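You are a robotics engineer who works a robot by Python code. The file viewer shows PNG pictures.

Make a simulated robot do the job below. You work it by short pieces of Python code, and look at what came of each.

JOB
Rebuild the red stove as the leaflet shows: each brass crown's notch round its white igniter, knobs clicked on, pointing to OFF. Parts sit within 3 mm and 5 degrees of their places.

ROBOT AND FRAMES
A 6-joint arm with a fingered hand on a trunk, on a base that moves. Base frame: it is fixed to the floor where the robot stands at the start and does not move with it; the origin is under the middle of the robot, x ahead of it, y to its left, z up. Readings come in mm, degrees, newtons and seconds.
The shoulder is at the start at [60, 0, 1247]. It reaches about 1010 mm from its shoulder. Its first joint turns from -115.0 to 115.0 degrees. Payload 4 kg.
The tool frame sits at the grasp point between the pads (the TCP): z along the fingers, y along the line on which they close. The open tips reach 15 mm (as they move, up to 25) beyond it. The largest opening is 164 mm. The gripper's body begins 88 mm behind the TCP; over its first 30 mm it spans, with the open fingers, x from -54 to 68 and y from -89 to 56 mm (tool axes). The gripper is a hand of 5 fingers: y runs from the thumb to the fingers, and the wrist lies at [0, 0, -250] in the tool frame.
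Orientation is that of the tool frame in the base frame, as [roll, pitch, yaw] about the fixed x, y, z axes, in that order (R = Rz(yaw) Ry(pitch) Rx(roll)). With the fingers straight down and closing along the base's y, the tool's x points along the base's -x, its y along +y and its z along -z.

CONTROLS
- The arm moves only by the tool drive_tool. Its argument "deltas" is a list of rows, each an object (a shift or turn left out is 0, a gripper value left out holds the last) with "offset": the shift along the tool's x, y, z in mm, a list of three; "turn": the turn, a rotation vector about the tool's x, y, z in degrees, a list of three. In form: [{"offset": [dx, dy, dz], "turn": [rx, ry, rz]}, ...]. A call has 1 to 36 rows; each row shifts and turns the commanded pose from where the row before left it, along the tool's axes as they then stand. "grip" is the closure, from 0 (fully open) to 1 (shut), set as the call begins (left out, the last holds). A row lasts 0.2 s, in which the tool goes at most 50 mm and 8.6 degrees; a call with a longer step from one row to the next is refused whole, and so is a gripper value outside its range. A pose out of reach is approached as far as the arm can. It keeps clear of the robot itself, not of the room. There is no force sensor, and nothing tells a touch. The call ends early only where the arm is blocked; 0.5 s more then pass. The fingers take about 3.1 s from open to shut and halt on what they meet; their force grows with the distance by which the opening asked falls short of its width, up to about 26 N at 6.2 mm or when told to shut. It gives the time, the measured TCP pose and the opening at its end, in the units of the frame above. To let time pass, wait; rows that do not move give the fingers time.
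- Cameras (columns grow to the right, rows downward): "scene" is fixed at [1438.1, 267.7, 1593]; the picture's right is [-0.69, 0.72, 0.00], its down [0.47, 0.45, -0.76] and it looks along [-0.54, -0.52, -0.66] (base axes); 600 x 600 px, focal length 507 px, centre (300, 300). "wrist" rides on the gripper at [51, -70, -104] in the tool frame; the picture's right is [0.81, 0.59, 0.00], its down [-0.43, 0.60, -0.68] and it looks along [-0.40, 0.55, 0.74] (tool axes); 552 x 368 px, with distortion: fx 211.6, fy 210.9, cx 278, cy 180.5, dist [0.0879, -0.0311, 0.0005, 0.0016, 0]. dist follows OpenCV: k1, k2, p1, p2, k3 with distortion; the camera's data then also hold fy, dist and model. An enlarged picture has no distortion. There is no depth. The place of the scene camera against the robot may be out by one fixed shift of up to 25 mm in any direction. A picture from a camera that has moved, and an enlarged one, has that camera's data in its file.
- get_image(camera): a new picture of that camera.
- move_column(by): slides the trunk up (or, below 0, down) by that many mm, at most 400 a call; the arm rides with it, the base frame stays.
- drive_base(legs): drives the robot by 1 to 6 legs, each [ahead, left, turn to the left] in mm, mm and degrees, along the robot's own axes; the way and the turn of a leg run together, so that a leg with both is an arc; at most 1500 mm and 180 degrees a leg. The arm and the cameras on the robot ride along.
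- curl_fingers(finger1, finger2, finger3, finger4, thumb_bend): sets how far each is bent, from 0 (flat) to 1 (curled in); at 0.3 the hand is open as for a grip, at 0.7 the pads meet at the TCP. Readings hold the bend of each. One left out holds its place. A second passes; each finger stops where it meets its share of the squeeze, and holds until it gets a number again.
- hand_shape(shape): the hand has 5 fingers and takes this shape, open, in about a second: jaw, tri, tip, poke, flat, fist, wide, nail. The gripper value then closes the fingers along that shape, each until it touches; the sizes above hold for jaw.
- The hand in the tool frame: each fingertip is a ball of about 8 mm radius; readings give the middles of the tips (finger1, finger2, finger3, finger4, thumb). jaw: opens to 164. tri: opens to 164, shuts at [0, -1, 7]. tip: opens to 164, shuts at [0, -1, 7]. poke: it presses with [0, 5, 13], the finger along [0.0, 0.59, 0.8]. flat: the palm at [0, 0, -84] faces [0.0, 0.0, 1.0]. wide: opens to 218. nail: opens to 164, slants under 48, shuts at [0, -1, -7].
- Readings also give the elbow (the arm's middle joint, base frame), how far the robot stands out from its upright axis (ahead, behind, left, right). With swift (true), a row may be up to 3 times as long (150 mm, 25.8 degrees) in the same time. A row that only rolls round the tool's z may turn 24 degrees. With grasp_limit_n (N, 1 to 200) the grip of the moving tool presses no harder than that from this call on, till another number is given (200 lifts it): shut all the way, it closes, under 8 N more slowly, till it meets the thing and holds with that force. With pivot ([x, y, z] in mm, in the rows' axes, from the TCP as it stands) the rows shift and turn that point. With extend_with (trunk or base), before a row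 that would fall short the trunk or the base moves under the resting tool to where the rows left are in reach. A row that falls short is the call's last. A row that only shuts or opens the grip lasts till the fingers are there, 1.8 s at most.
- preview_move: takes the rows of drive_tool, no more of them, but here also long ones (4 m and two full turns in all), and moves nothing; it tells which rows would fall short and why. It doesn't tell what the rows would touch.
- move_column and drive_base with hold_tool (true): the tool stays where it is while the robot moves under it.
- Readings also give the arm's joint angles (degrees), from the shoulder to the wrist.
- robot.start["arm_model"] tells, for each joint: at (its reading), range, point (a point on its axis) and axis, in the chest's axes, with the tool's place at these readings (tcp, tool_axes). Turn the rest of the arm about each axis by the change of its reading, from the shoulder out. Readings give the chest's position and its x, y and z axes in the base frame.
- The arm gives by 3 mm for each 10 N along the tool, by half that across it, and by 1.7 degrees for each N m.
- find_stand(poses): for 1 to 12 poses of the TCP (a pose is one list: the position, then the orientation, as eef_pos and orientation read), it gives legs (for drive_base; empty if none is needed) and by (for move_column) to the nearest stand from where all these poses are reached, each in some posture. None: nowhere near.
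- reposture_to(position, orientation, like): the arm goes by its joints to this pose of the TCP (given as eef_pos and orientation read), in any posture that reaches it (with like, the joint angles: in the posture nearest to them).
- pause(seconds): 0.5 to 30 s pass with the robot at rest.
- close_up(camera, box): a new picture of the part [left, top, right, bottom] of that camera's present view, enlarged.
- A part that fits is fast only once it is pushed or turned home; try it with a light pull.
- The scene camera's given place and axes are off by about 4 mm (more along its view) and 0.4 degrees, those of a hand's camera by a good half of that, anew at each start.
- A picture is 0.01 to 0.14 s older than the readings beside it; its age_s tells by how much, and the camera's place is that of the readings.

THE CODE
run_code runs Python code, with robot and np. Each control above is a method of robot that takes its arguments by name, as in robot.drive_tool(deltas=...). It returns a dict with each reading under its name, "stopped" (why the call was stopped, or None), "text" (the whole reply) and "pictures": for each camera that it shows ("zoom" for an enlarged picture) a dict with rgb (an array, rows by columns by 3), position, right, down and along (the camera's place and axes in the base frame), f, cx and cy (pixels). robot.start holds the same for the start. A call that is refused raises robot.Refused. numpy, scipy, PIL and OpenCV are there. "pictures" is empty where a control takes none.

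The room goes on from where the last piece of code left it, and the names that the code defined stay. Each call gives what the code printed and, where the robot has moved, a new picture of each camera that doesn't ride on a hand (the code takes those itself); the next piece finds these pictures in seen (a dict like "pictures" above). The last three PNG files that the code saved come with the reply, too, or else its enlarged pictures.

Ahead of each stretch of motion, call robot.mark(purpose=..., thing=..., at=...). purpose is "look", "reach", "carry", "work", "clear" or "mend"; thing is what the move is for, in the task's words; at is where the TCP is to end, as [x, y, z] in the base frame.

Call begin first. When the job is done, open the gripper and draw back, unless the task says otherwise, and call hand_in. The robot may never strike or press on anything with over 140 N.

Request:
begin()

```text
The code runs in /workdir/runs/start0.
clock: 0.0
eef_pos: [356.8, -303.0, 1126.6]
orientation: [-179.9, 0.1, -179.9]
width: 164.2
shape: jaw
bend: [0.3, 0.3, 0.3, 0.3, 0.3]
fingertips: [[85.8, -28.8, 6.7], [53.2, 73.4, 6.3], [-53.0, 73.0, 7.2], [-84.5, -27.9, 7.1], [-0.3, -89.2, 6.5]]
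joint angles: [45.5, 6.8, 0.0, 120.9, 0.0, 52.2, -135.5]
elbow: [113.0, -57.0, 1594.2]
trunk travel left (down, up): [-775.0, 215.0]
robot x, y, heading: [-1.7, 3.8, -0.1]
stands out: [454.0, 308.0, 308.0, 402.0]
chest position: [0.9, 0.2, 1246.6]
chest axes: [[1.0, 0.0, -0.0006], [0.0, 1.0, 0.0001], [0.0006, -0.0001, 1.0]]
at 0 s; pictures: scene
```

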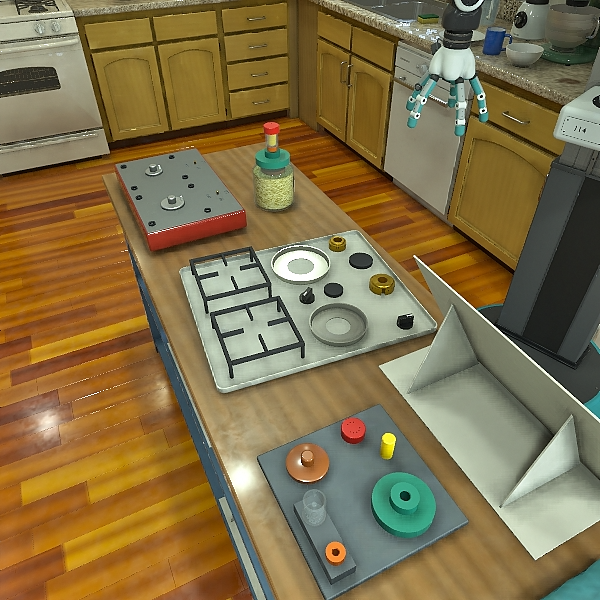

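```python
print(robot.start.keys())
print({k:v for k,v in robot.start.items() if k not in('pictures','text')})
from PIL import Image
import cv2
def save(p,name):
    Image.fromarray(p['rgb']).save(name)
r=robot.get_image(camera='wrist'); p=r['pictures']['wrist']; print({k:v for k,v in p.items() if k!='rgb'})
save(p,'w0.png')
r=robot.close_up(camera='scene',box=[105,130,265,270]); z1=r['pictures']['zoom']; save(z1,'z1.png'); print({k:v for k,v in z1.items() if k!='rgb'},z1['rgb'].shape)
r=robot.close_up(camera='scene',box=[170,180,450,420]); z2=r['pictures']['zoom']; save(z2,'z2.png')
s0=robot.start['pictures']['scene'];print({k:v for k,v in s0.items() if k!='rgb'})
```

```text
dict_keys(['stopped', 'text', 'clock', 'eef_pos', 'orientation', 'width', 'shape', 'bend', 'fingertips', 'joint angles', 'elbow', 'trunk travel left (down, up)', 'robot x, y, heading', 'stands out', 'chest position', 'chest axes', 'pictures', 'arm_model'])
{'stopped': None, 'clock': 0.0, 'eef_pos': [356.8, -303.0, 1126.6], 'orientation': [-179.9, 0.1, -179.9], 'width': 164.2, 'shape': 'jaw', 'bend': [0.3, 0.3, 0.3, 0.3, 0.3], 'fingertips': [[85.8, -28.8, 6.7], [53.2, 73.4, 6.3], [-53.0, 73.0, 7.2], [-84.5, -27.9, 7.1], [-0.3, -89.2, 6.5]], 'joint angles': [45.5, 6.8, 0.0, 120.9, 0.0, 52.2, -135.5], 'elbow': [113.0, -57.0, 1594.2], 'trunk travel left (down, up)': [-775.0, 215.0], 'robot x, y, heading': [-1.7, 3.8, -0.1], 'stands out': [454.0, 308.0, 308.0, 402.0], 'chest position': [0.9, 0.2, 1246.6], 'chest axes': [[1.0, 0.0, -0.0006], [0.0, 1.0, 0.0001], [0.0006, -0.0001, 1.0]], 'arm_model': {'at': [45.54, 6.85, 0.0, 120.92, -0.01, 52.22, -135.54], 'range': [[-112.0, 112.0], [-18.0, 155.0], [0.0, 0.0], [2.0, 147.0], [-164.0, 164.0], [-81.0, 81.0], [-172.0, 172.0]], 'point': [[59.3, 0.1, -99.6], [59.3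, 0.1, 0.4], [68.1, -8.9, 105.4], [115.6, -57.5, 346.0], [204.0, -147.5, 297.6], [356.3, -302.6, 129.3], [356.3, -302.6, 59.3]], 'axis': [[0.0006, -0.0001, -1.0], [0.7138, 0.7004, 0.0003], [0.0, 0.0, 0.0], [0.7138, 0.7004, 0.0003], [0.554, -0.5643, -0.6122], [0.7137, 0.7005, 0.0002], [0.0005, -0.0002, -1.0]], 'slides': [False, False, False, False, False, False, False], 'tcp': [356.4, -302.6, -120.7], 'tool_axes': [[-1.0, -0.0001, -0.0005], [-0.0001, 1.0, -0.0002], [0.0005, -0.0002, -1.0]]}}
{'position': array([ 307.7, -372.8, 1228.5]), 'right': array([-0.8102,  0.5861,  0.    ]), 'down': array([0.4317, 0.5967, 0.6764]), 'along': array([ 0.3965,  0.5481, -0.7365]), 'f': 211.6, 'cx': 278.0, 'cy': 180.5, 'fy': 210.9, 'dist': array([ 0.0879, -0.0311,  0.0005,  0.0016,  0.    ]), 'model': 'radial', 'age_s': 0.078}
{'position': array([1438.1,  267.7, 1593. ]), 'right': array([-0.6929,  0.721 ,  0.    ]), 'down': array([ 0.4726,  0.4542, -0.7552]), 'along': array([-0.5445, -0.5233, -0.6555]), 'f': 1900.0, 'cx': 731.2, 'cy': 675.0, 'age_s': 0.096} (600, 600, 3)
{'position': array([1438.1,  267.7, 1593. ]), 'right': array([-0.6929,  0.721 ,  0.    ]), 'down': array([ 0.4726,  0.4542, -0.7552]), 'along': array([-0.5445, -0.5233, -0.6555]), 'f': 506.7, 'cx': 300.0, 'cy': 300.0, 'age_s': 0.096}
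at 0 s; pictures: w0.png, z1.png, z2.png
```

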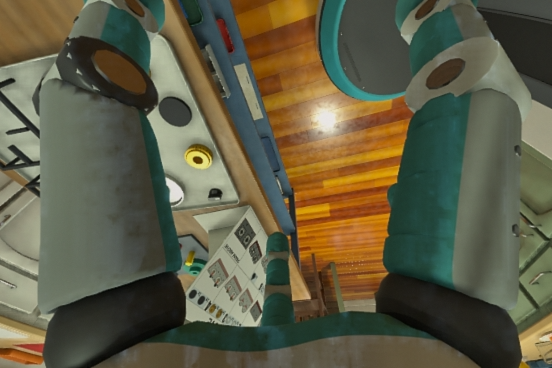

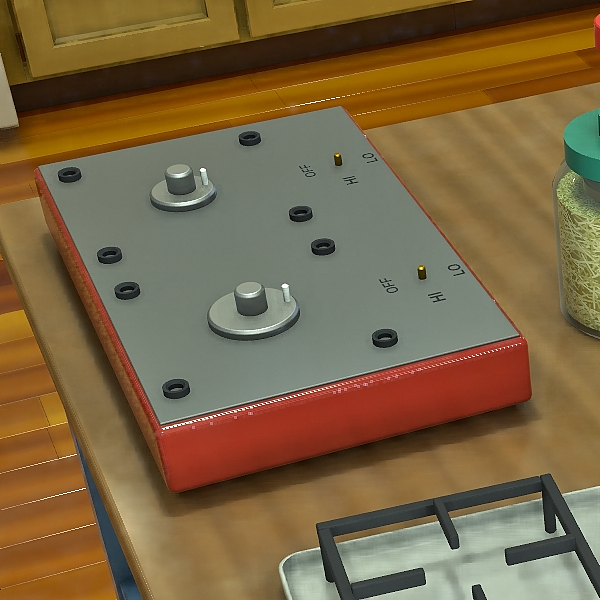

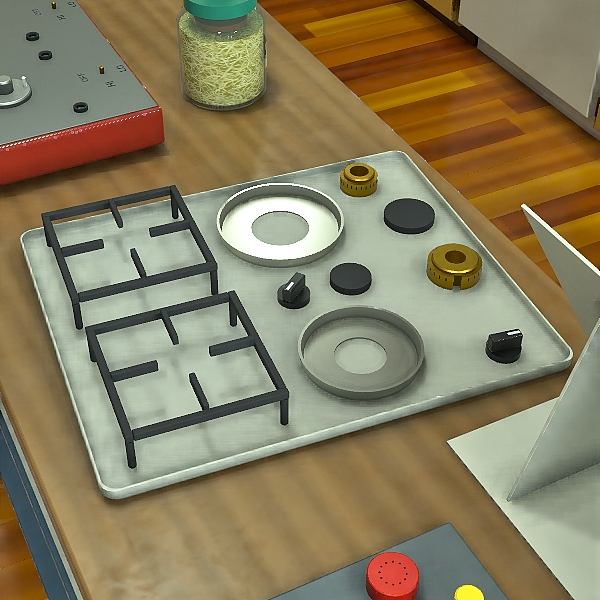

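```python
r=robot.close_up(camera='wrist',box=[170,200,300,330]); z=r['pictures']['zoom']; save(z,'z1.png'); print({k:v for k,v in z.items() if k!='rgb'},z['rgb'].shape)
r=robot.close_up(camera='wrist',box=[130,60,280,240]); z=r['pictures']['zoom']; save(z,'z2.png')
r=robot.close_up(camera='scene',box=[315,220,425,340]); z=r['pictures']['zoom']; save(z,'z3.png')
```

```text
{'position': array([ 307.7, -372.8, 1228.5]), 'right': array([-0.8102,  0.5861,  0.    ]), 'down': array([0.4317, 0.5967, 0.6764]), 'along': array([ 0.3965,  0.5481, -0.7365]), 'f': 627.1, 'cx': 400.5, 'cy': -56.9, 'age_s': 0.078} (372, 552, 3)
at 0 s; pictures: z1.png, z2.png, z3.png
```

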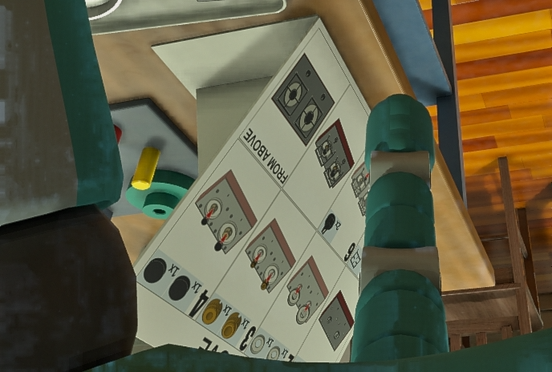

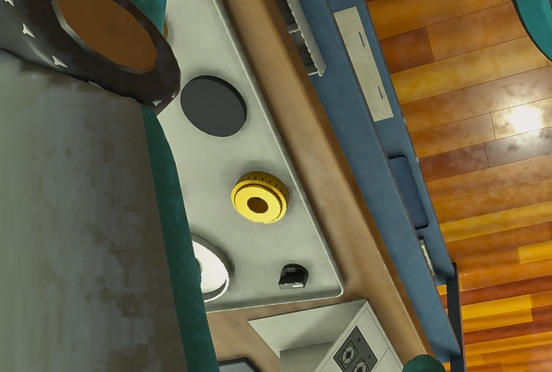

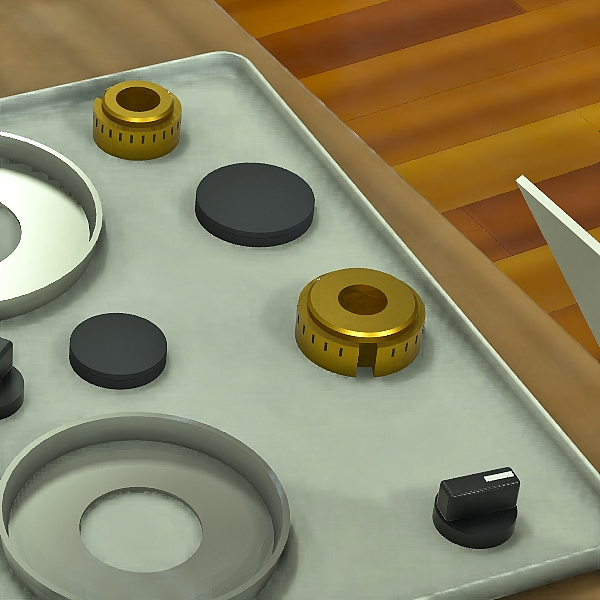

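```python
from scipy.spatial.transform import Rotation as Rot
def ray(p,u,v):
    if 'dist' in p and p['dist'] is not None and np.any(p['dist']):
        K=np.array([[p['f'],0,p['cx']],[0,p.get('fy',p['f']),p['cy']],[0,0,1.]])
        x,y=cv2.undistortPoints(np.array([[[u,v]]],float),K,np.array(p['dist'],float))[0,0]
    else:
        x=(u-p['cx'])/p['f'];y=(v-p['cy'])/p.get('fy',p['f'])
    d=x*p['right']+y*p['down']+p['along']
    return np.array(p['position'],float),d/np.linalg.norm(d)
def onz(p,u,v,z):
    o,d=ray(p,u,v); return o+d*(z-o[2])/d[2]
def proj(p,X):
    X=np.atleast_2d(X)-p['position']
    c=np.stack([X@p['right'],X@p['down'],X@p['along']],1)
    x=c[:,0]/c[:,2];y=c[:,1]/c[:,2]
    if 'dist' in p and p['dist'] is not None and np.any(p['dist']):
        k1,k2,p1,p2,k3=p['dist'];r2=x*x+y*y;f=1+k1*r2+k2*r2*r2+k3*r2**3
        x,y=x*f+2*p1*x*y+p2*(r2+2*x*x),y*f+p1*(r2+2*y*y)+2*p2*x*y
    return np.stack([p['cx']+p['f']*x,p['cy']+p.get('fy',p['f'])*y],1)
def tri(*obs):
    A=np.zeros((3,3));b=np.zeros(3);rs=[]
    for p,u,v in obs:
        o,d=ray(p,u,v);M=np.eye(3)-np.outer(d,d);A+=M;b+=M@o;rs.append((o,M))
    X=np.linalg.solve(A,b)
    return X,[round(float(np.linalg.norm(M@(X-o))),1) for o,M in rs]
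np.set_printoptions(precision=1,suppress=True)
def zoom(cam,box,name=None):
    z=robot.close_up(camera=cam,box=[int(b) for b in box])['pictures']['zoom']
    if name: save(z,name)
    return z
zs=z
zw=zoom('wrist',[130,60,280,240])
print(tri((zs,255,197),(zw,213,105)))
print(tri((zs,362,299),(zw,258,205)))
for n,(u,v) in dict(trayFL=(220,390),trayFR=(437,327),trayBR=(360,230),trayBL=(180,268),st1=(148,233),st2=(245,210),st3=(196,147),st4=(115,165),leafL=(414,255),jar=(272,127)).items():
    print(n,[onz(s0,u,v,z) for z in (850,900,950)])
```

```text
(array([ 579.7, -341. ,  826. ]), [0.9, 0.9])
(array([ 625.7, -242. ,  841.4]), [0.0, 0.0])
trayFL [array([1107.7, -255.9,  850. ]), array([1129.9, -220.7,  900. ]), array([1152.2, -185.4,  950. ])]
trayFR [array([683.4, -57.1, 850. ]), array([734.2, -35.3, 900. ]), array([785. , -13.4, 950. ])]
trayBR [array([ 505.5, -407.2,  850. ]), array([ 568.2, -361.8,  900. ]), array([ 631. , -316.4,  950. ])]
trayBL [array([ 936.6, -615.8,  850. ]), array([ 970.3, -556.3,  900. ]), array([1004.1, -496.9,  950. ])]
st1 [array([ 904.4, -801.6,  850. ]), array([ 940.3, -729.6,  900. ]), array([ 976.2, -657.7,  950. ])]
st2 [array([ 649.7, -704.6,  850. ]), array([ 702.7, -639.1,  900. ]), array([ 755.8, -573.7,  950. ])]
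st3 [array([  490.8, -1137.5,   850. ]), array([  554.6, -1042.9,   900. ]), array([ 618.3, -948.4,  950. ])]
st4 [array([  755.4, -1216.6,   850. ]), array([  801.3, -1116.7,   900. ]), array([  847.3, -1016.8,   950. ])]
leafL [array([ 500.7, -239.2,  850. ]), array([ 563.8, -205.1,  900. ]), array([ 626.9, -170.9,  950. ])]
jar [array([  190.8, -1074.3,   850. ]), array([ 274.7, -983.9,  900. ]), array([ 358.7, -893.6,  950. ])]
at 0 s; pictures: 008_zoom.png
```

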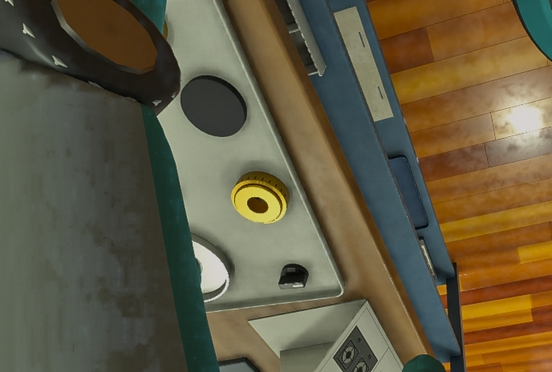

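```python
def ortho(p,cx,cy,z,half,n=800,name=None,grid=50):
    # image: up = +x, left=+y
    s=2*half/n
    ii,jj=np.meshgrid(np.arange(n),np.arange(n),indexing='ij')
    X=np.stack([cx+half-(ii+.5)*s,cy+half-(jj+.5)*s,np.full(ii.shape,z,float)],-1).reshape(-1,3)
    uv=proj(p,X).reshape(n,n,2).astype(np.float32)
    im=cv2.remap(p['rgb'],uv[...,0]-OFFP,uv[...,1]-OFFP,cv2.INTER_CUBIC)
    if grid:
        for x in np.arange(np.ceil((cx-half)/grid)*grid,cx+half,grid):
            i=int((cx+half-x)/s); cv2.line(im,(0,i),(12,i),(255,0,255),1); cv2.putText(im,str(int(x)),(14,i+4),0,0.4,(255,0,255),1)
            for y in np.arange(np.ceil((cy-half)/grid)*grid,cy+half,grid):
                j=int((cy+half-y)/s); cv2.circle(im,(j,i),1,(255,0,255),-1)
        for y in np.arange(np.ceil((cy-half)/grid)*grid,cy+half,grid):
            j=int((cy+half-y)/s); cv2.line(im,(j,0),(j,12),(255,0,255),1); cv2.putText(im,str(int(y)),(j-15,24),0,0.4,(255,0,255),1)
    if name: Image.fromarray(im).save(name)
    return im
OFFP=0.5
zz=zoom('scene',[80,80,600,600])
ortho(zz,750,-500,818,750,1000,'o1.png',100);
zz=zoom('scene',[105,130,265,270])
ortho(zz,720,-900,870,280,900,'o2.png',50);
zz=zoom('scene',[170,180,450,420])
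ortho(zz,800,-380,820,350,900,'o3.png',50);
```

```text
at 0 s; pictures: o1.png, o2.png, o3.png
```

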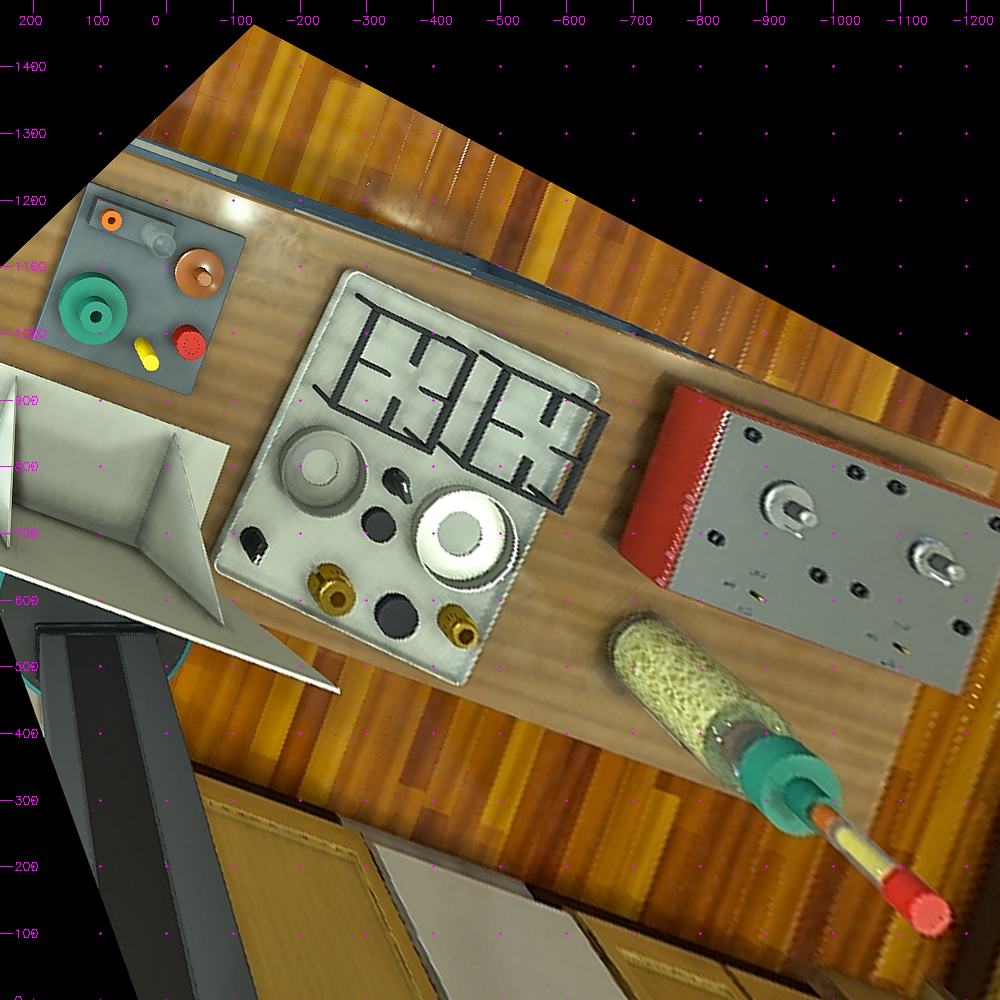

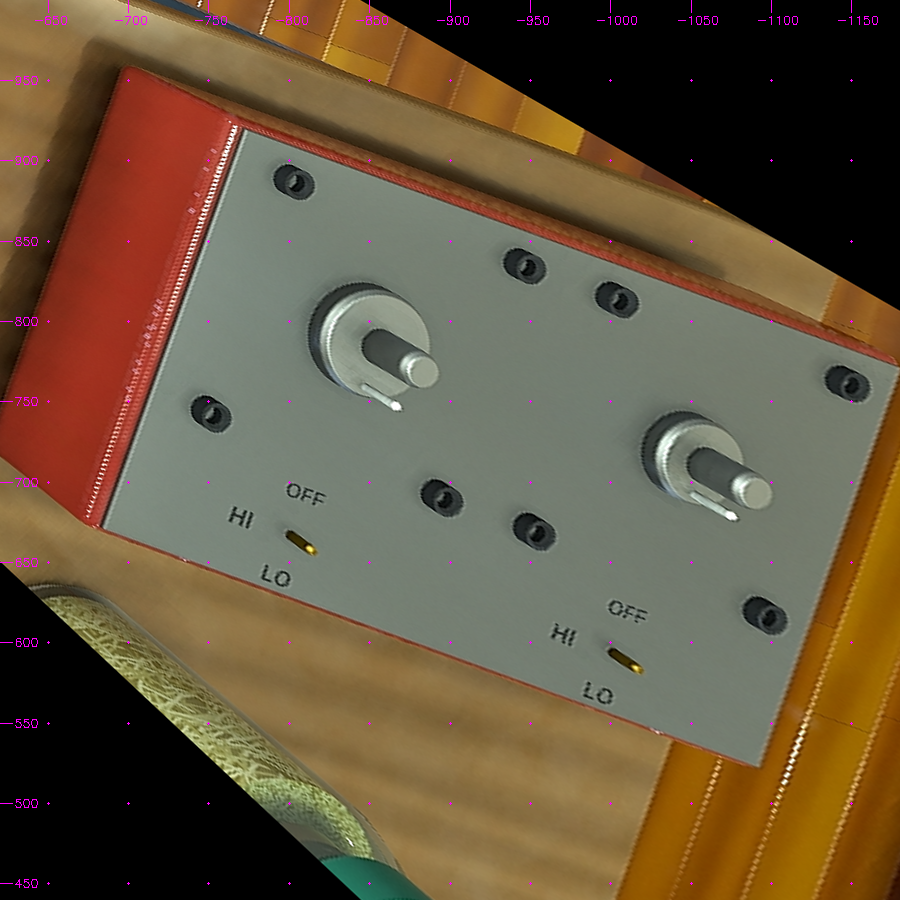

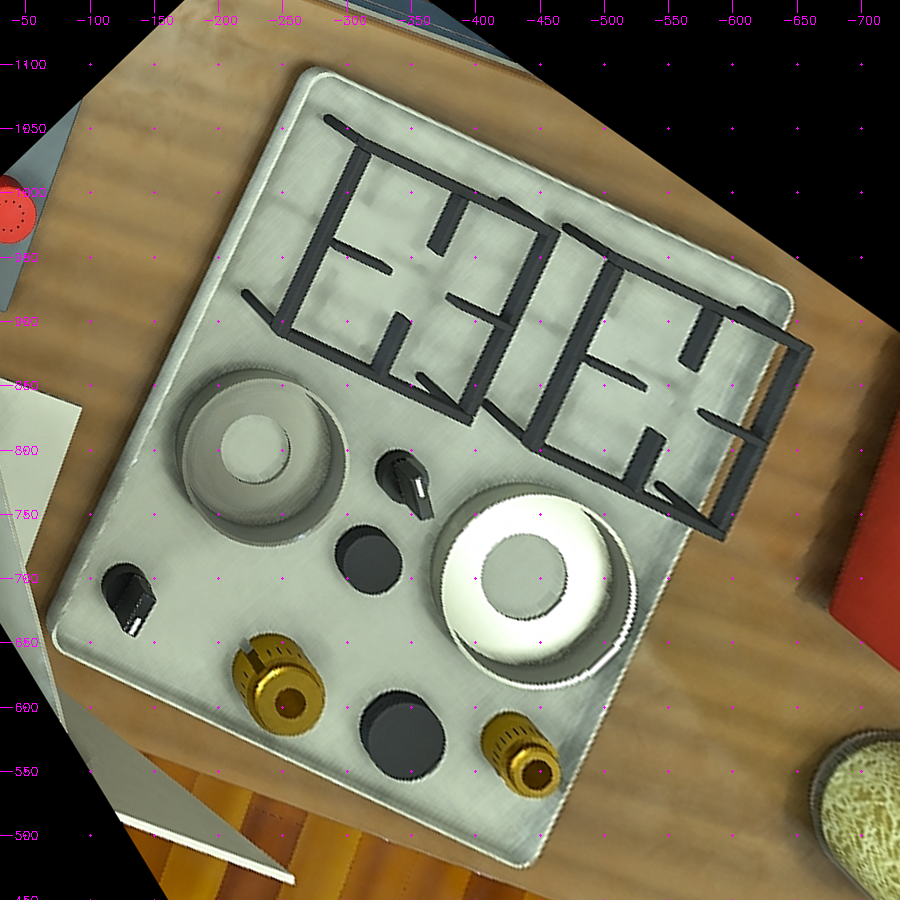

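```python
zA=zoom('scene',[150,175,220,225],'z1.png')
zB=zoom('scene',[135,140,215,190],'z2.png')
a=zoom('scene',[207,193,231,217]); b=zoom('scene',[183,161,207,185])
print(a['f'],a['rgb'].shape)
Image.fromarray(np.hstack([a['rgb'],b['rgb']])).save('z3.png')
```

```text
8106.9 (600, 600, 3)
at 0 s; pictures: z1.png, z2.png, z3.png
```

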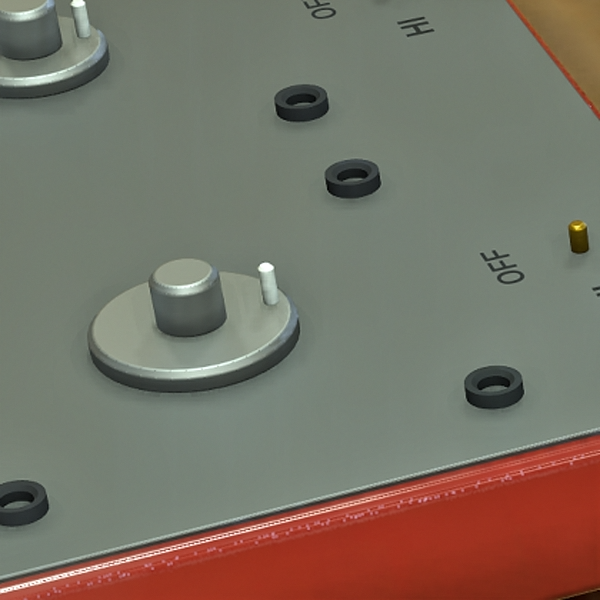

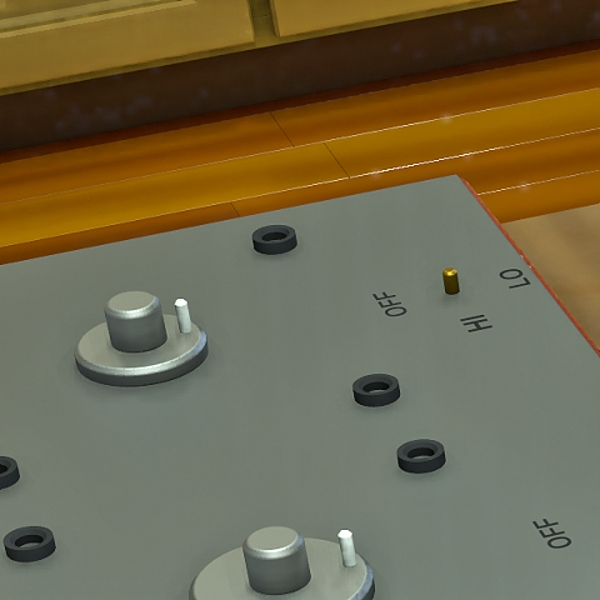

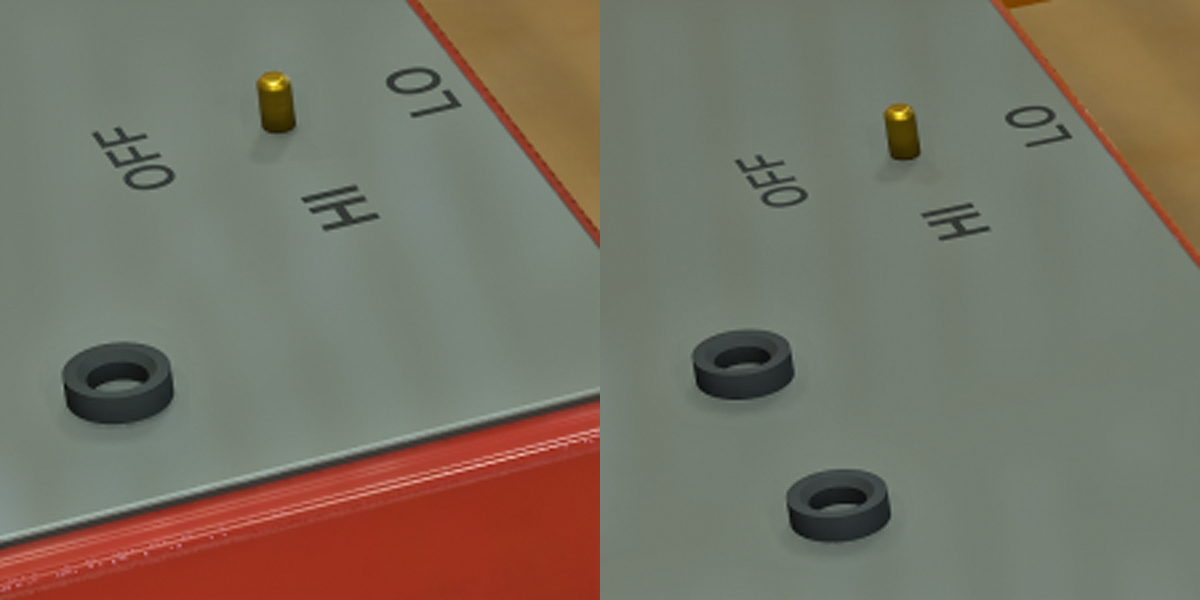

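```python
st=robot.start
def RR(s): return Rot.from_euler('xyz',s['orientation'],degrees=True).as_matrix()
def tips(s): return np.array(s['eef_pos'])+np.array(s['fingertips'])@RR(s).T
h=zoom('scene',[385,25,505,145]); im=h['rgb'].copy()
for q in proj(h,tips(st)): cv2.circle(im,(int(q[0]),int(q[1])),3,(255,0,0),-1)
Image.fromarray(im).save('z1.png'); hand0=h
print(tips(st),proj(h,tips(st)))
a=zoom('scene',[262,225,352,315]); b=zoom('scene',[295,280,385,370]); Image.fromarray(np.hstack([a['rgb'],b['rgb']])).save('z2.png'); bowlA,bowlB=a,b
a=zoom('scene',[180,225,280,325]); b=zoom('scene',[205,285,310,390]); Image.fromarray(np.hstack([a['rgb'],b['rgb']])).save('z3.png'); grA,grB=a,b
```

```text
[[ 271.1 -332.  1119.8]
 [ 303.5 -229.7 1120.1]
 [ 409.7 -229.9 1119.4]
 [ 441.4 -330.8 1119.7]
 [ 357.3 -392.2 1120.3]] [[331.9 436.5]
 [486.7 511.4]
 [367.6 581.1]
 [138.  537.6]
 [131.3 451.2]]
at 0 s; pictures: z1.png, z2.png, z3.png
```

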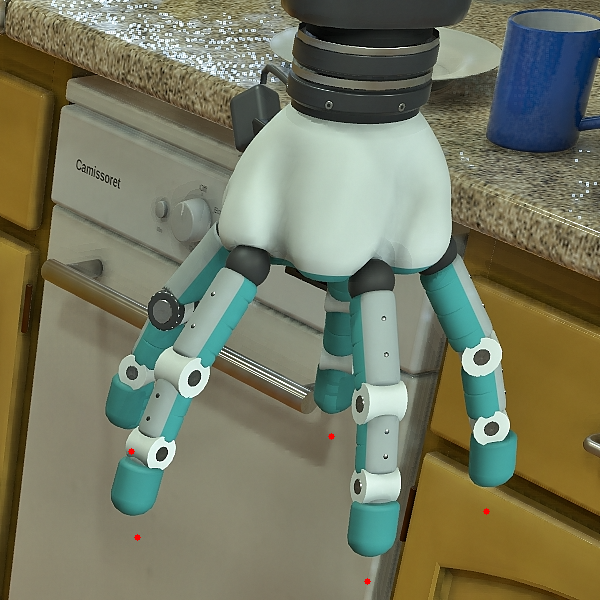

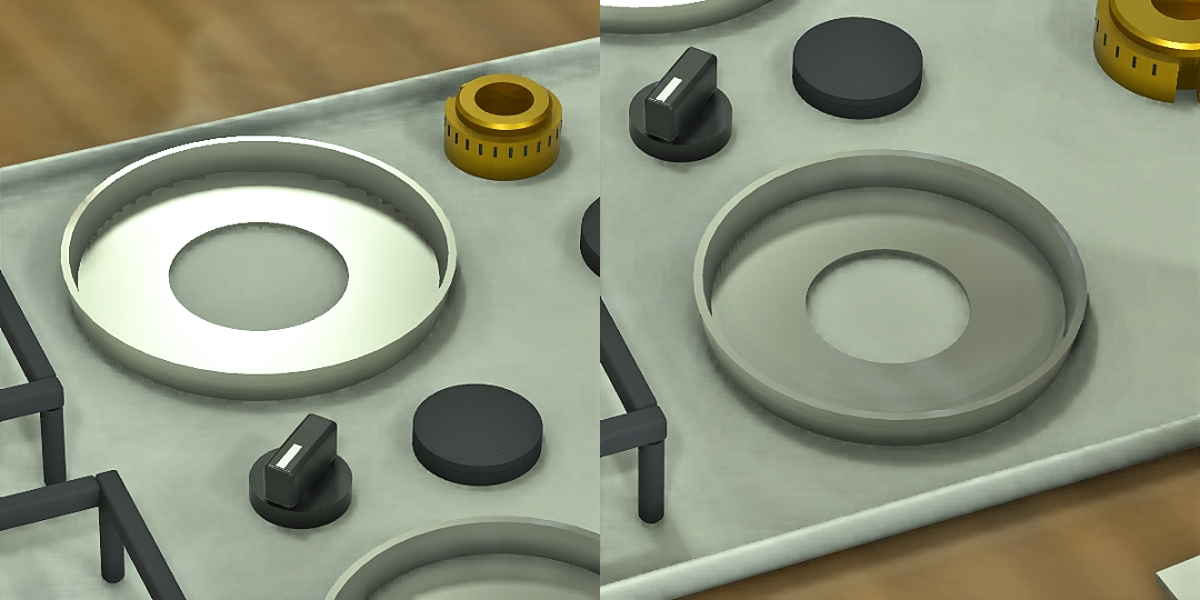

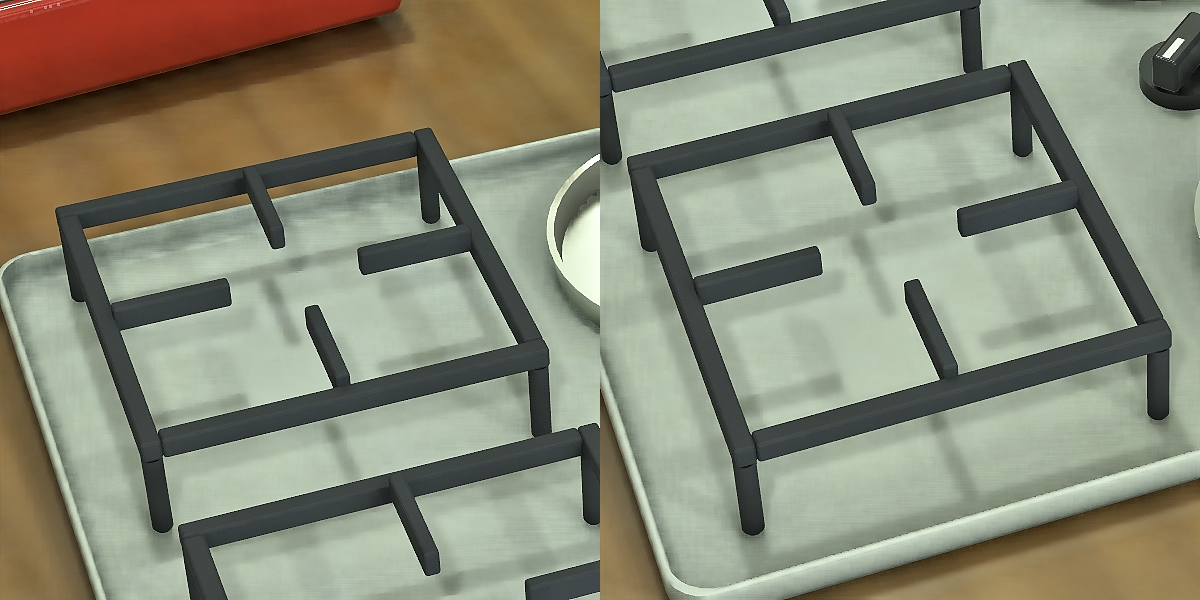

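```python
import copy
SH=np.zeros(3); SR=np.eye(3)
def S(p):
    q=dict(p); q['position']=np.array(p['position'])+SH
    for k in('right','down','along'): q[k]=SR@np.array(p[k])
    return q
SH=-2*s0['right']+21*s0['down']
wz1=zoom('wrist',[170,200,300,330])
print('cap',tri((S(zs),255,197),(zw,213,105)))
print('crown',tri((S(zs),362,299),(zw,258,205)))
print('basecorner',tri((S(s0),379,366),(wz1,152,45)))
zl=zoom('scene',[360,240,600,570],'z1.png')
for n,(u,v) in dict(b1=(379,366),b2=(535,559)).items(): print(n,onz(S(s0),u,v,795))
print('leaf bottom right',onz(wz1,318,17,797))
for z in (950,1000,1050,1100): print(z,onz(S(s0),414,255,z),onz(wz1,135,285,z))
print(robot.start['text'])
```

```text
cap (array([ 589.8, -337.1,  808.6]), [2.0, 2.0])
crown (array([ 637.7, -235.3,  825.7]), [1.6, 1.6])
basecorner (array([842.8, -88.8, 801.5]), [3.1, 3.1])
b1 [836.3 -89.1 795. ]
b2 [980.6 308.3 795. ]
leaf bottom right [671.6 -17.2 797. ]
950 [ 658.2 -152.   950. ] [1046.   100.8  950. ]
1000 [ 721.3 -117.9 1000. ] [ 913.5   15.7 1000. ]
1050 [ 784.4  -83.8 1050. ] [ 780.9  -69.3 1050. ]
1100 [ 847.4  -49.7 1100. ] [ 648.4 -154.3 1100. ]
clock: 0.0
eef_pos: [356.8, -303.0, 1126.6]
orientation: [-179.9, 0.1, -179.9]
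width: 164.2
shape: jaw
bend: [0.3, 0.3, 0.3, 0.3, 0.3]
fingertips: [[85.8, -28.8, 6.7], [53.2, 73.4, 6.3], [-53.0, 73.0, 7.2], [-84.5, -27.9, 7.1], [-0.3, -89.2, 6.5]]
joint angles: [45.5, 6.8, 0.0, 120.9, 0.0, 52.2, -135.5]
elbow: [113.0, -57.0, 1594.2]
trunk travel left (down, up): [-775.0, 215.0]
robot x, y, heading: [-1.7, 3.8, -0.1]
stands out: [454.0, 308.0, 308.0, 402.0]
chest position: [0.9, 0.2, 1246.6]
chest axes: [[1.0, 0.0, -0.0006], [0.0, 1.0, 0.0001], [0.0006, -0.0001, 1.0]]
at 0 s; pictures: z1.png
```

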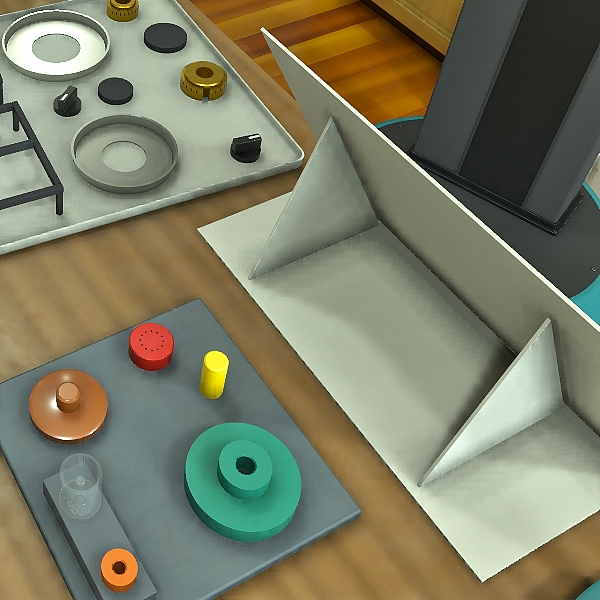

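```python
from scipy.spatial.transform import Slerp
from scipy.interpolate import PchipInterpolator
def Rdown(psi):
    return Rot.from_euler('z',psi,degrees=True).as_matrix()@np.diag([-1.,1,-1])
def eul(R): return Rot.from_matrix(R).as_euler('xyz',degrees=True).round(2).tolist()
def pose(s=None):
    s=s or st; return np.array(s['eef_pos'],float),RR(s)
def plan(wps,v=42,w=7.5,start=None,r=40,ease=True):
    p0,R0=start or pose()
    P=[p0]+[np.array(a,float) for a,b in wps]; Rs=[R0]
    for a,b in wps: Rs.append(Rs[-1] if b is None else b)
    rots=Rot.from_matrix(np.array(Rs))
    cost=[max(np.linalg.norm(P[i+1]-P[i])/v,np.degrees((rots[i].inv()*rots[i+1]).magnitude())/w,1e-3) for i in range(len(P)-1)]
    T=np.r_[0,np.cumsum(cost)]; P=np.array(P)
    def pos(t):
        x=np.array([np.interp(t,T,P[:,k]) for k in range(3)])
        for i in range(1,len(P)-1):
            h=min(r/v,cost[i-1]*.45,cost[i]*.45)
            if abs(t-T[i])<h:
                a=P[i]+(P[i-1]-P[i])*h/cost[i-1]; b=P[i]+(P[i+1]-P[i])*h/cost[i]; u=(t-T[i]+h)/(2*h)
                x=(1-u)**2*a+2*u*(1-u)*P[i]+u*u*b
        return x
    sl=Slerp(T,rots)
    n=int(np.ceil(T[-1]+(1.0 if ease and T[-1]>1 else 0)))
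    wt=np.ones(n)
    if ease and n>=3: wt[0]=wt[-1]=0.5
    ts=np.clip(np.cumsum(wt)/wt.sum()*T[-1],0,T[-1])
    rows=[];pp,Rp=p0,R0
    for t in ts:
        p=pos(t);R=sl(t).as_matrix()
        rows.append(dict(offset=(Rp.T@(p-pp)).round(3).tolist(),turn=Rot.from_matrix(Rp.T@R).as_rotvec(degrees=True).round(4).tolist()))
        pp,Rp=p,R
    return rows
def show(s):
    print('t',s['clock'],'stopped',s['stopped'],'pos',s['eef_pos'],'ori',s['orientation'],'w',s['width'],'bend',s['bend'],'j',s['joint angles'],'base',s['robot x, y, heading'],'chest',s['chest position'])
def upd(r):
    global st
    st=r; show(r); return r
def go(wps,v=42,w=7.5,r=40,start=None,**kw):
    rows=plan(wps,v,w,start=start,r=r)
    return upd(robot.drive_tool(deltas=rows,**kw))
def prev(wps,**kw):
    r=robot.preview_move(deltas=plan(wps,**kw)); print(r['text'])
az=np.radians(15)
Rl=Rot.from_rotvec(np.radians(19)*np.array([np.sin(az),-np.cos(az),0])).as_matrix()@Rdown(-39)
print(Rl[:,2])
prev([([440,50,1140],Rl)])
for P in ([[800,-840,880],[730,-1040,880]],[[712,-428,815],[800,-840,880]],[[810,-222,815],[712,-428,815],[800,-840,880]]):
    print(robot.find_stand(poses=[p+eul(Rdown(-73)) for p in P])['text'])
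w0=robot.get_image(camera='wrist')['pictures']['wrist']
zc=zoom('wrist',[150,0,400,200],'z1.png')
```

```text
[ 0.3  0.1 -0.9]
every row is in reach
fingertips at the last pose, as now bent (base frame): [[363.0, 84.0, 1110.0], [447.0, 140.0, 1142.0], [526.0, 73.0, 1162.0], [490.0, -25.0, 1142.0], [390.0, -18.0, 1109.0]]
legs: None
by: None
legs: [[150.0, -450.0, 0.0]]
by: -100.0
legs: [[150.0, -450.0, 0.0]]
by: -100.0
at 0 s; pictures: scene, z1.png
```

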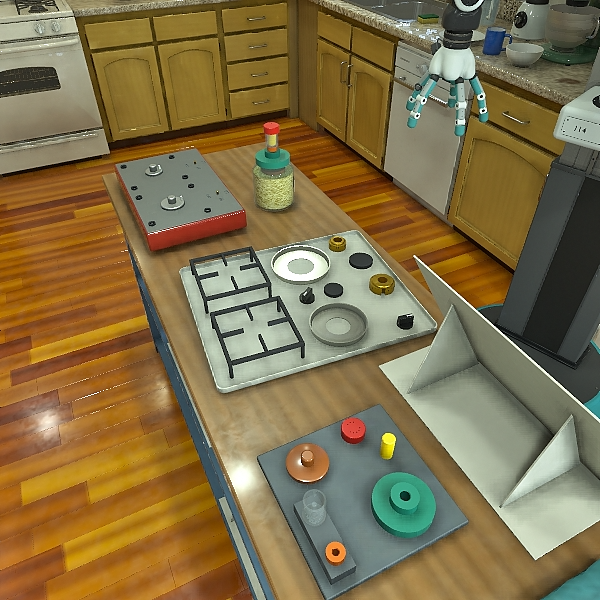

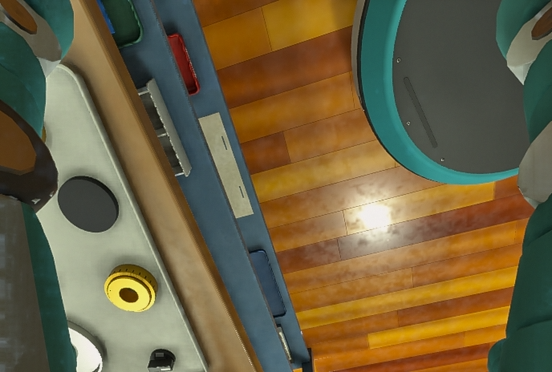

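```python
def mosaic(l,t,nx,ny):
    rowsI=[]
    for j in range(ny):
        rowsI.append(np.hstack([zoom('scene',[l+100*i,t+100*j,l+100*i+100,t+100*j+100])['rgb'] for i in range(nx)]))
    z=zoom('scene',[l,t,l+100,t+100]); q=dict(z); q['rgb']=np.vstack(rowsI); return q
M0=mosaic(100,110,4,3); print(M0['f'],M0['cx'],M0['cy'],M0['rgb'].shape)
robot.mark(purpose='look',thing='leaflet',at=[440,50,1140])
go([([440,50,1140],Rl)])
w1=robot.get_image(camera='wrist')['pictures']['wrist']; save(w1,'z1.png')
st1=st
hand1=zoom('scene',[490,90,600,240]); 
im=hand1['rgb'].copy()
for q in proj(S(hand1),tips(st)): cv2.circle(im,(int(q[0]),int(q[1])),3,(255,0,0),-1)
Image.fromarray(im).save('z3.png')
lf=zoom('wrist',[170,100,390,260],'z2.png')
```

```text
3040.1 1200.0 1140.0 (1800, 2400, 3)
t 3.1 stopped None pos [441.2, 49.7, 1137.7] ori [164.5, 11.1, 139.2] w 164.2 bend [0.3, 0.3, 0.3, 0.3, 0.3] j [-5.4, -11.9, 0.0, 141.0, 5.6, 32.3, -49.6] base [-1.7, 3.8, -0.1] chest [1.8, 2.2, 1246.7]
at 3 s; pictures: scene, z1.png, z3.png, z2.png
```

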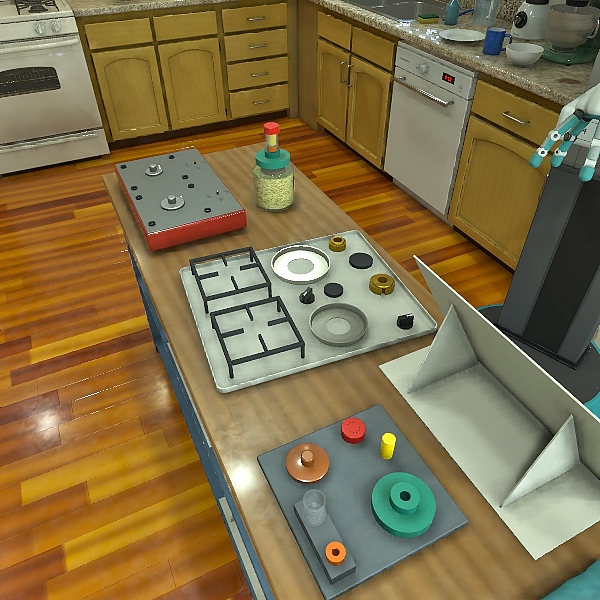

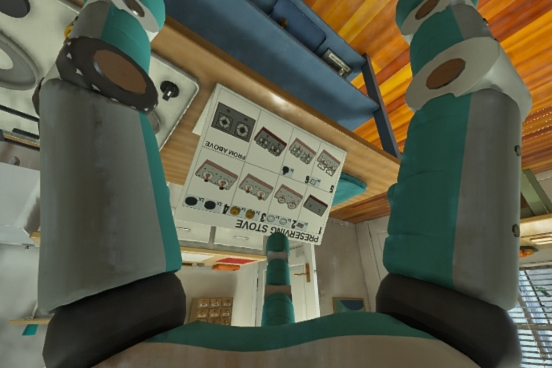

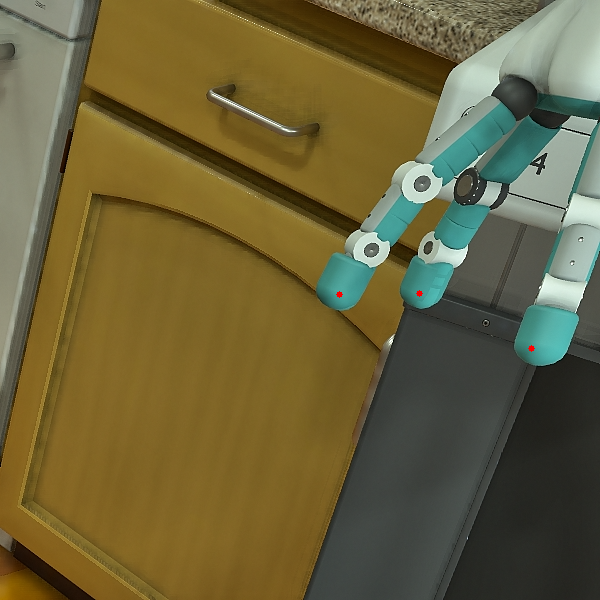

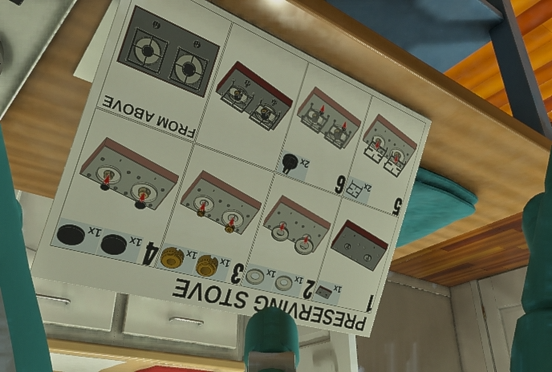

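```python
# corners in lf: TL(370,337) TR(30,275) BR(125,-30?) BL(431,121)
src=np.float32([[359,315],[46,245],[135,-8],[425,122]])
def leafwarp():
    W,H=1600,1000
    dst=np.float32([[20,130],[1580,130],[1580,980],[20,980]])
    Hm=cv2.getPerspectiveTransform(dst,src)
    uu,vv=np.meshgrid(np.arange(W),np.arange(H)); q=np.stack([uu,vv,np.ones_like(uu)],-1)@Hm.T
    x=(q[...,0]/q[...,2]-lf['cx'])/lf['f']; y=(q[...,1]/q[...,2]-lf['cy'])/lf['f']
    out=np.zeros((H,W,3),np.uint8)
    for l in (165,225,280):
        for t in (75,115,155,195):
            z=zoom('wrist',[l,t,l+84,t+56])
            u=(x*z['f']+z['cx']-.5).astype(np.float32);v=(y*z['f']+z['cy']-.5).astype(np.float32)
            m=(u>1)&(u<z['rgb'].shape[1]-2)&(v>1)&(v<z['rgb'].shape[0]-2)
            out[m]=cv2.remap(z['rgb'],u,v,cv2.INTER_CUBIC)[m]
    return out
L=leafwarp(); Image.fromarray(L).save('leaf.png')
```

```text
at 3 s; pictures: leaf.png
```

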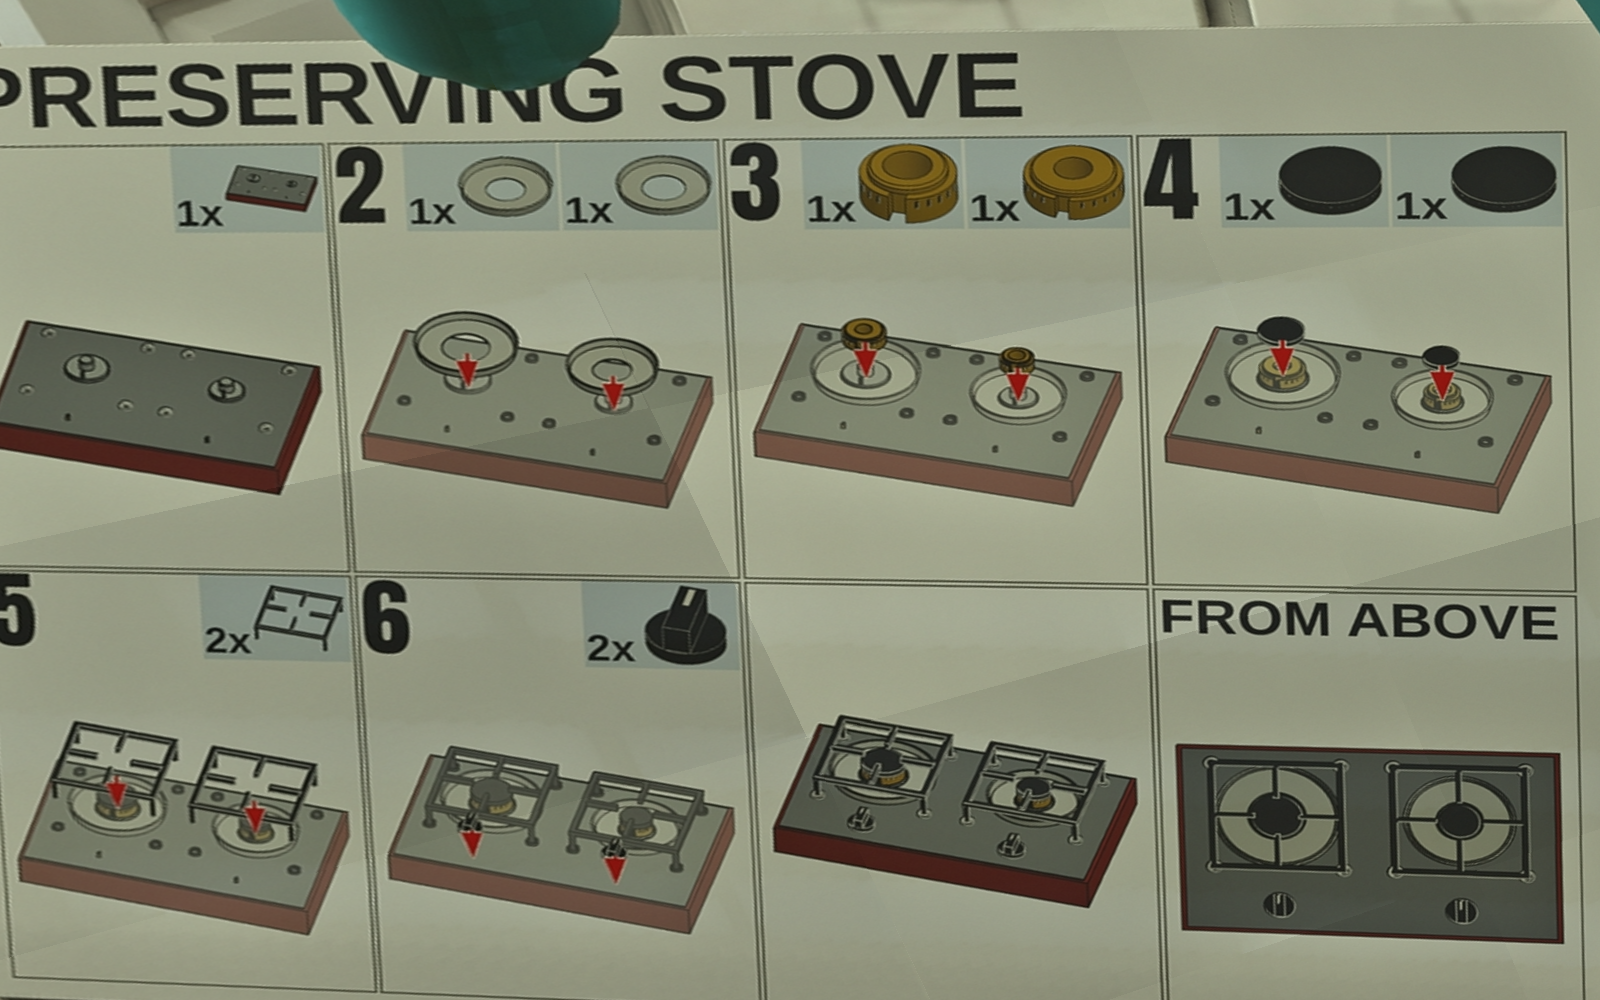

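```python
wa=zoom('wrist',[150,0,420,180],'z1.png')
wb=zoom('wrist',[130,50,235,120],'z2.png')
print({k:v for k,v in wa.items() if k!='rgb'})
ea=np.array([np.cos(np.radians(-19.3)),np.sin(np.radians(-19.3)),0]); eb=np.array([-ea[1],ea[0],0])
def ab(X): X=np.array(X); return np.array([X@ea,X@eb,X[2]]) if len(X)==3 else np.array([X@ea[:2],X@eb[:2]])
def xy(a,b,z): return a*ea+b*eb+np.array([0,0,z])
for uv in [(185,0),(240,165),(305,350)]: print('floor line',ab(onz(zc,*uv,0)),ab(onz(zc,*uv,100)))
for uv in [(82,20),(245,360)]: print('top edge',ab(onz(zc,*uv,795)))
for uv in [(400,162),(357,70)]: print('robot',onz(zc,*uv,200))
Image.fromarray(cv2.resize(zc['rgb'],None,fx=2,fy=2,interpolation=cv2.INTER_CUBIC)).save('z3.png')
```

```text
{'position': array([ 329.9,   21. , 1207.1]), 'right': array([-0.3,  1. , -0. ]), 'down': array([0.5, 0.1, 0.9]), 'along': array([ 0.9,  0.2, -0.5]), 'f': 445.5, 'cx': 263.0, 'cy': 369.2, 'age_s': 0.098}
floor line [ 649.9 -248.4    0. ] [ 630.7 -248.5  100. ]
floor line [660.1 143.2   0. ] [640.  111.2 100. ]
floor line [667.3 944.7   0. ] [646.7 847.4 100. ]
top edge [ 586.1 -262.4  795. ]
top edge [596.5 166.1 795. ]
robot [287.   95.4 200. ]
robot [ 279.3 -137.2  200. ]
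at 3 s; pictures: z1.png, z2.png, z3.png
```

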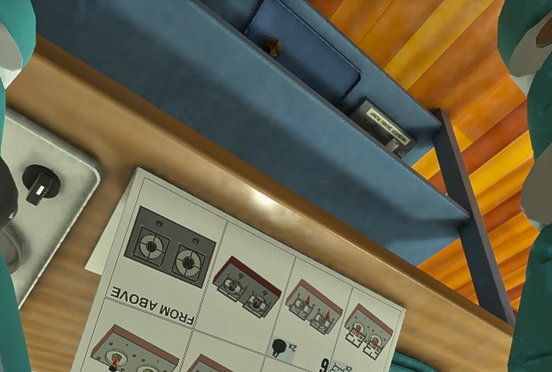

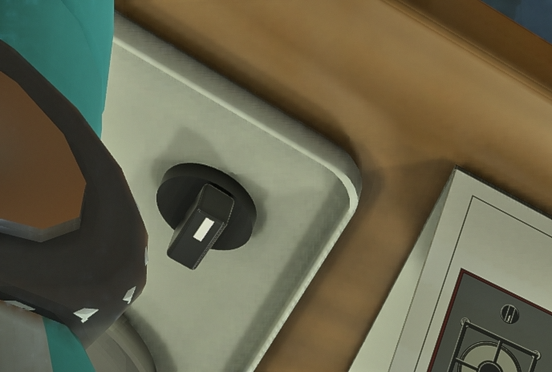

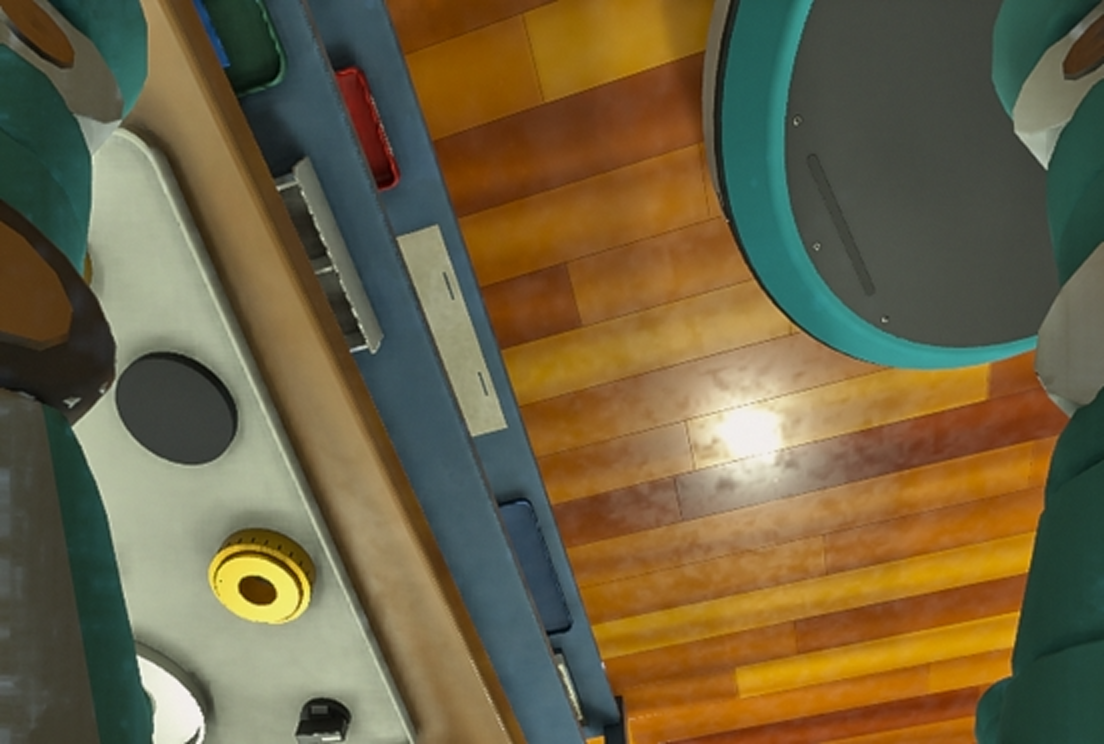

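```python
X,e=tri((zc,307,349),(wa,441,108)); print('shelf corner',ab(X),e)
X,e=tri((wz1,152,45),(wa,84,268)); print('base corner',X,e)
X,e=tri((wz1,318,17),(wa,137,166)); print('leaf corner',X,e)
print(tri((zw,291,279),(wb,203,229)), tri((zw,291,279),(wb,203,229),(S(zs),498,476)))
print(tri((wz1,152,45),(wa,84,268),(S(zl),197,230)))
def crop(p,l,t,r,b,sc=1):
    q=dict(p); im=p['rgb'][t:b,l:r]
    if sc!=1: im=cv2.resize(im,None,fx=sc,fy=sc,interpolation=cv2.INTER_CUBIC)
    q['rgb']=np.ascontiguousarray(im); q['f']=p['f']*sc; q['cx']=(p['cx']-l)*sc; q['cy']=(p['cy']-t)*sc
    if 'fy' in p: q['fy']=p['fy']*sc
    return q
cS=crop(M0,60,200,920,780,1.6); save(cS,'z1.png')
cT=crop(M0,980,680,1960,1480,1.4); save(cT,'z2.png')
cG=crop(M0,500,780,1280,1660,1.4); save(cG,'z3.png')
```

```text
shelf corner [654.6 960.9 -25.6] [8.5, 8.5]
base corner [837.4 -94.7 805.1] [1.6, 1.6]
leaf corner [658.3 -27.8 808. ] [3.1, 3.1]
(array([ 706.1, -125.9,  816.4]), [1.8, 1.8]) (array([ 697.6, -123.2,  823.6]), [7.5, 0.7, 7.1])
(array([841.8, -91.7, 800.5]), [2.5, 4.1, 4.6])
at 3 s; pictures: z1.png, z2.png, z3.png
```

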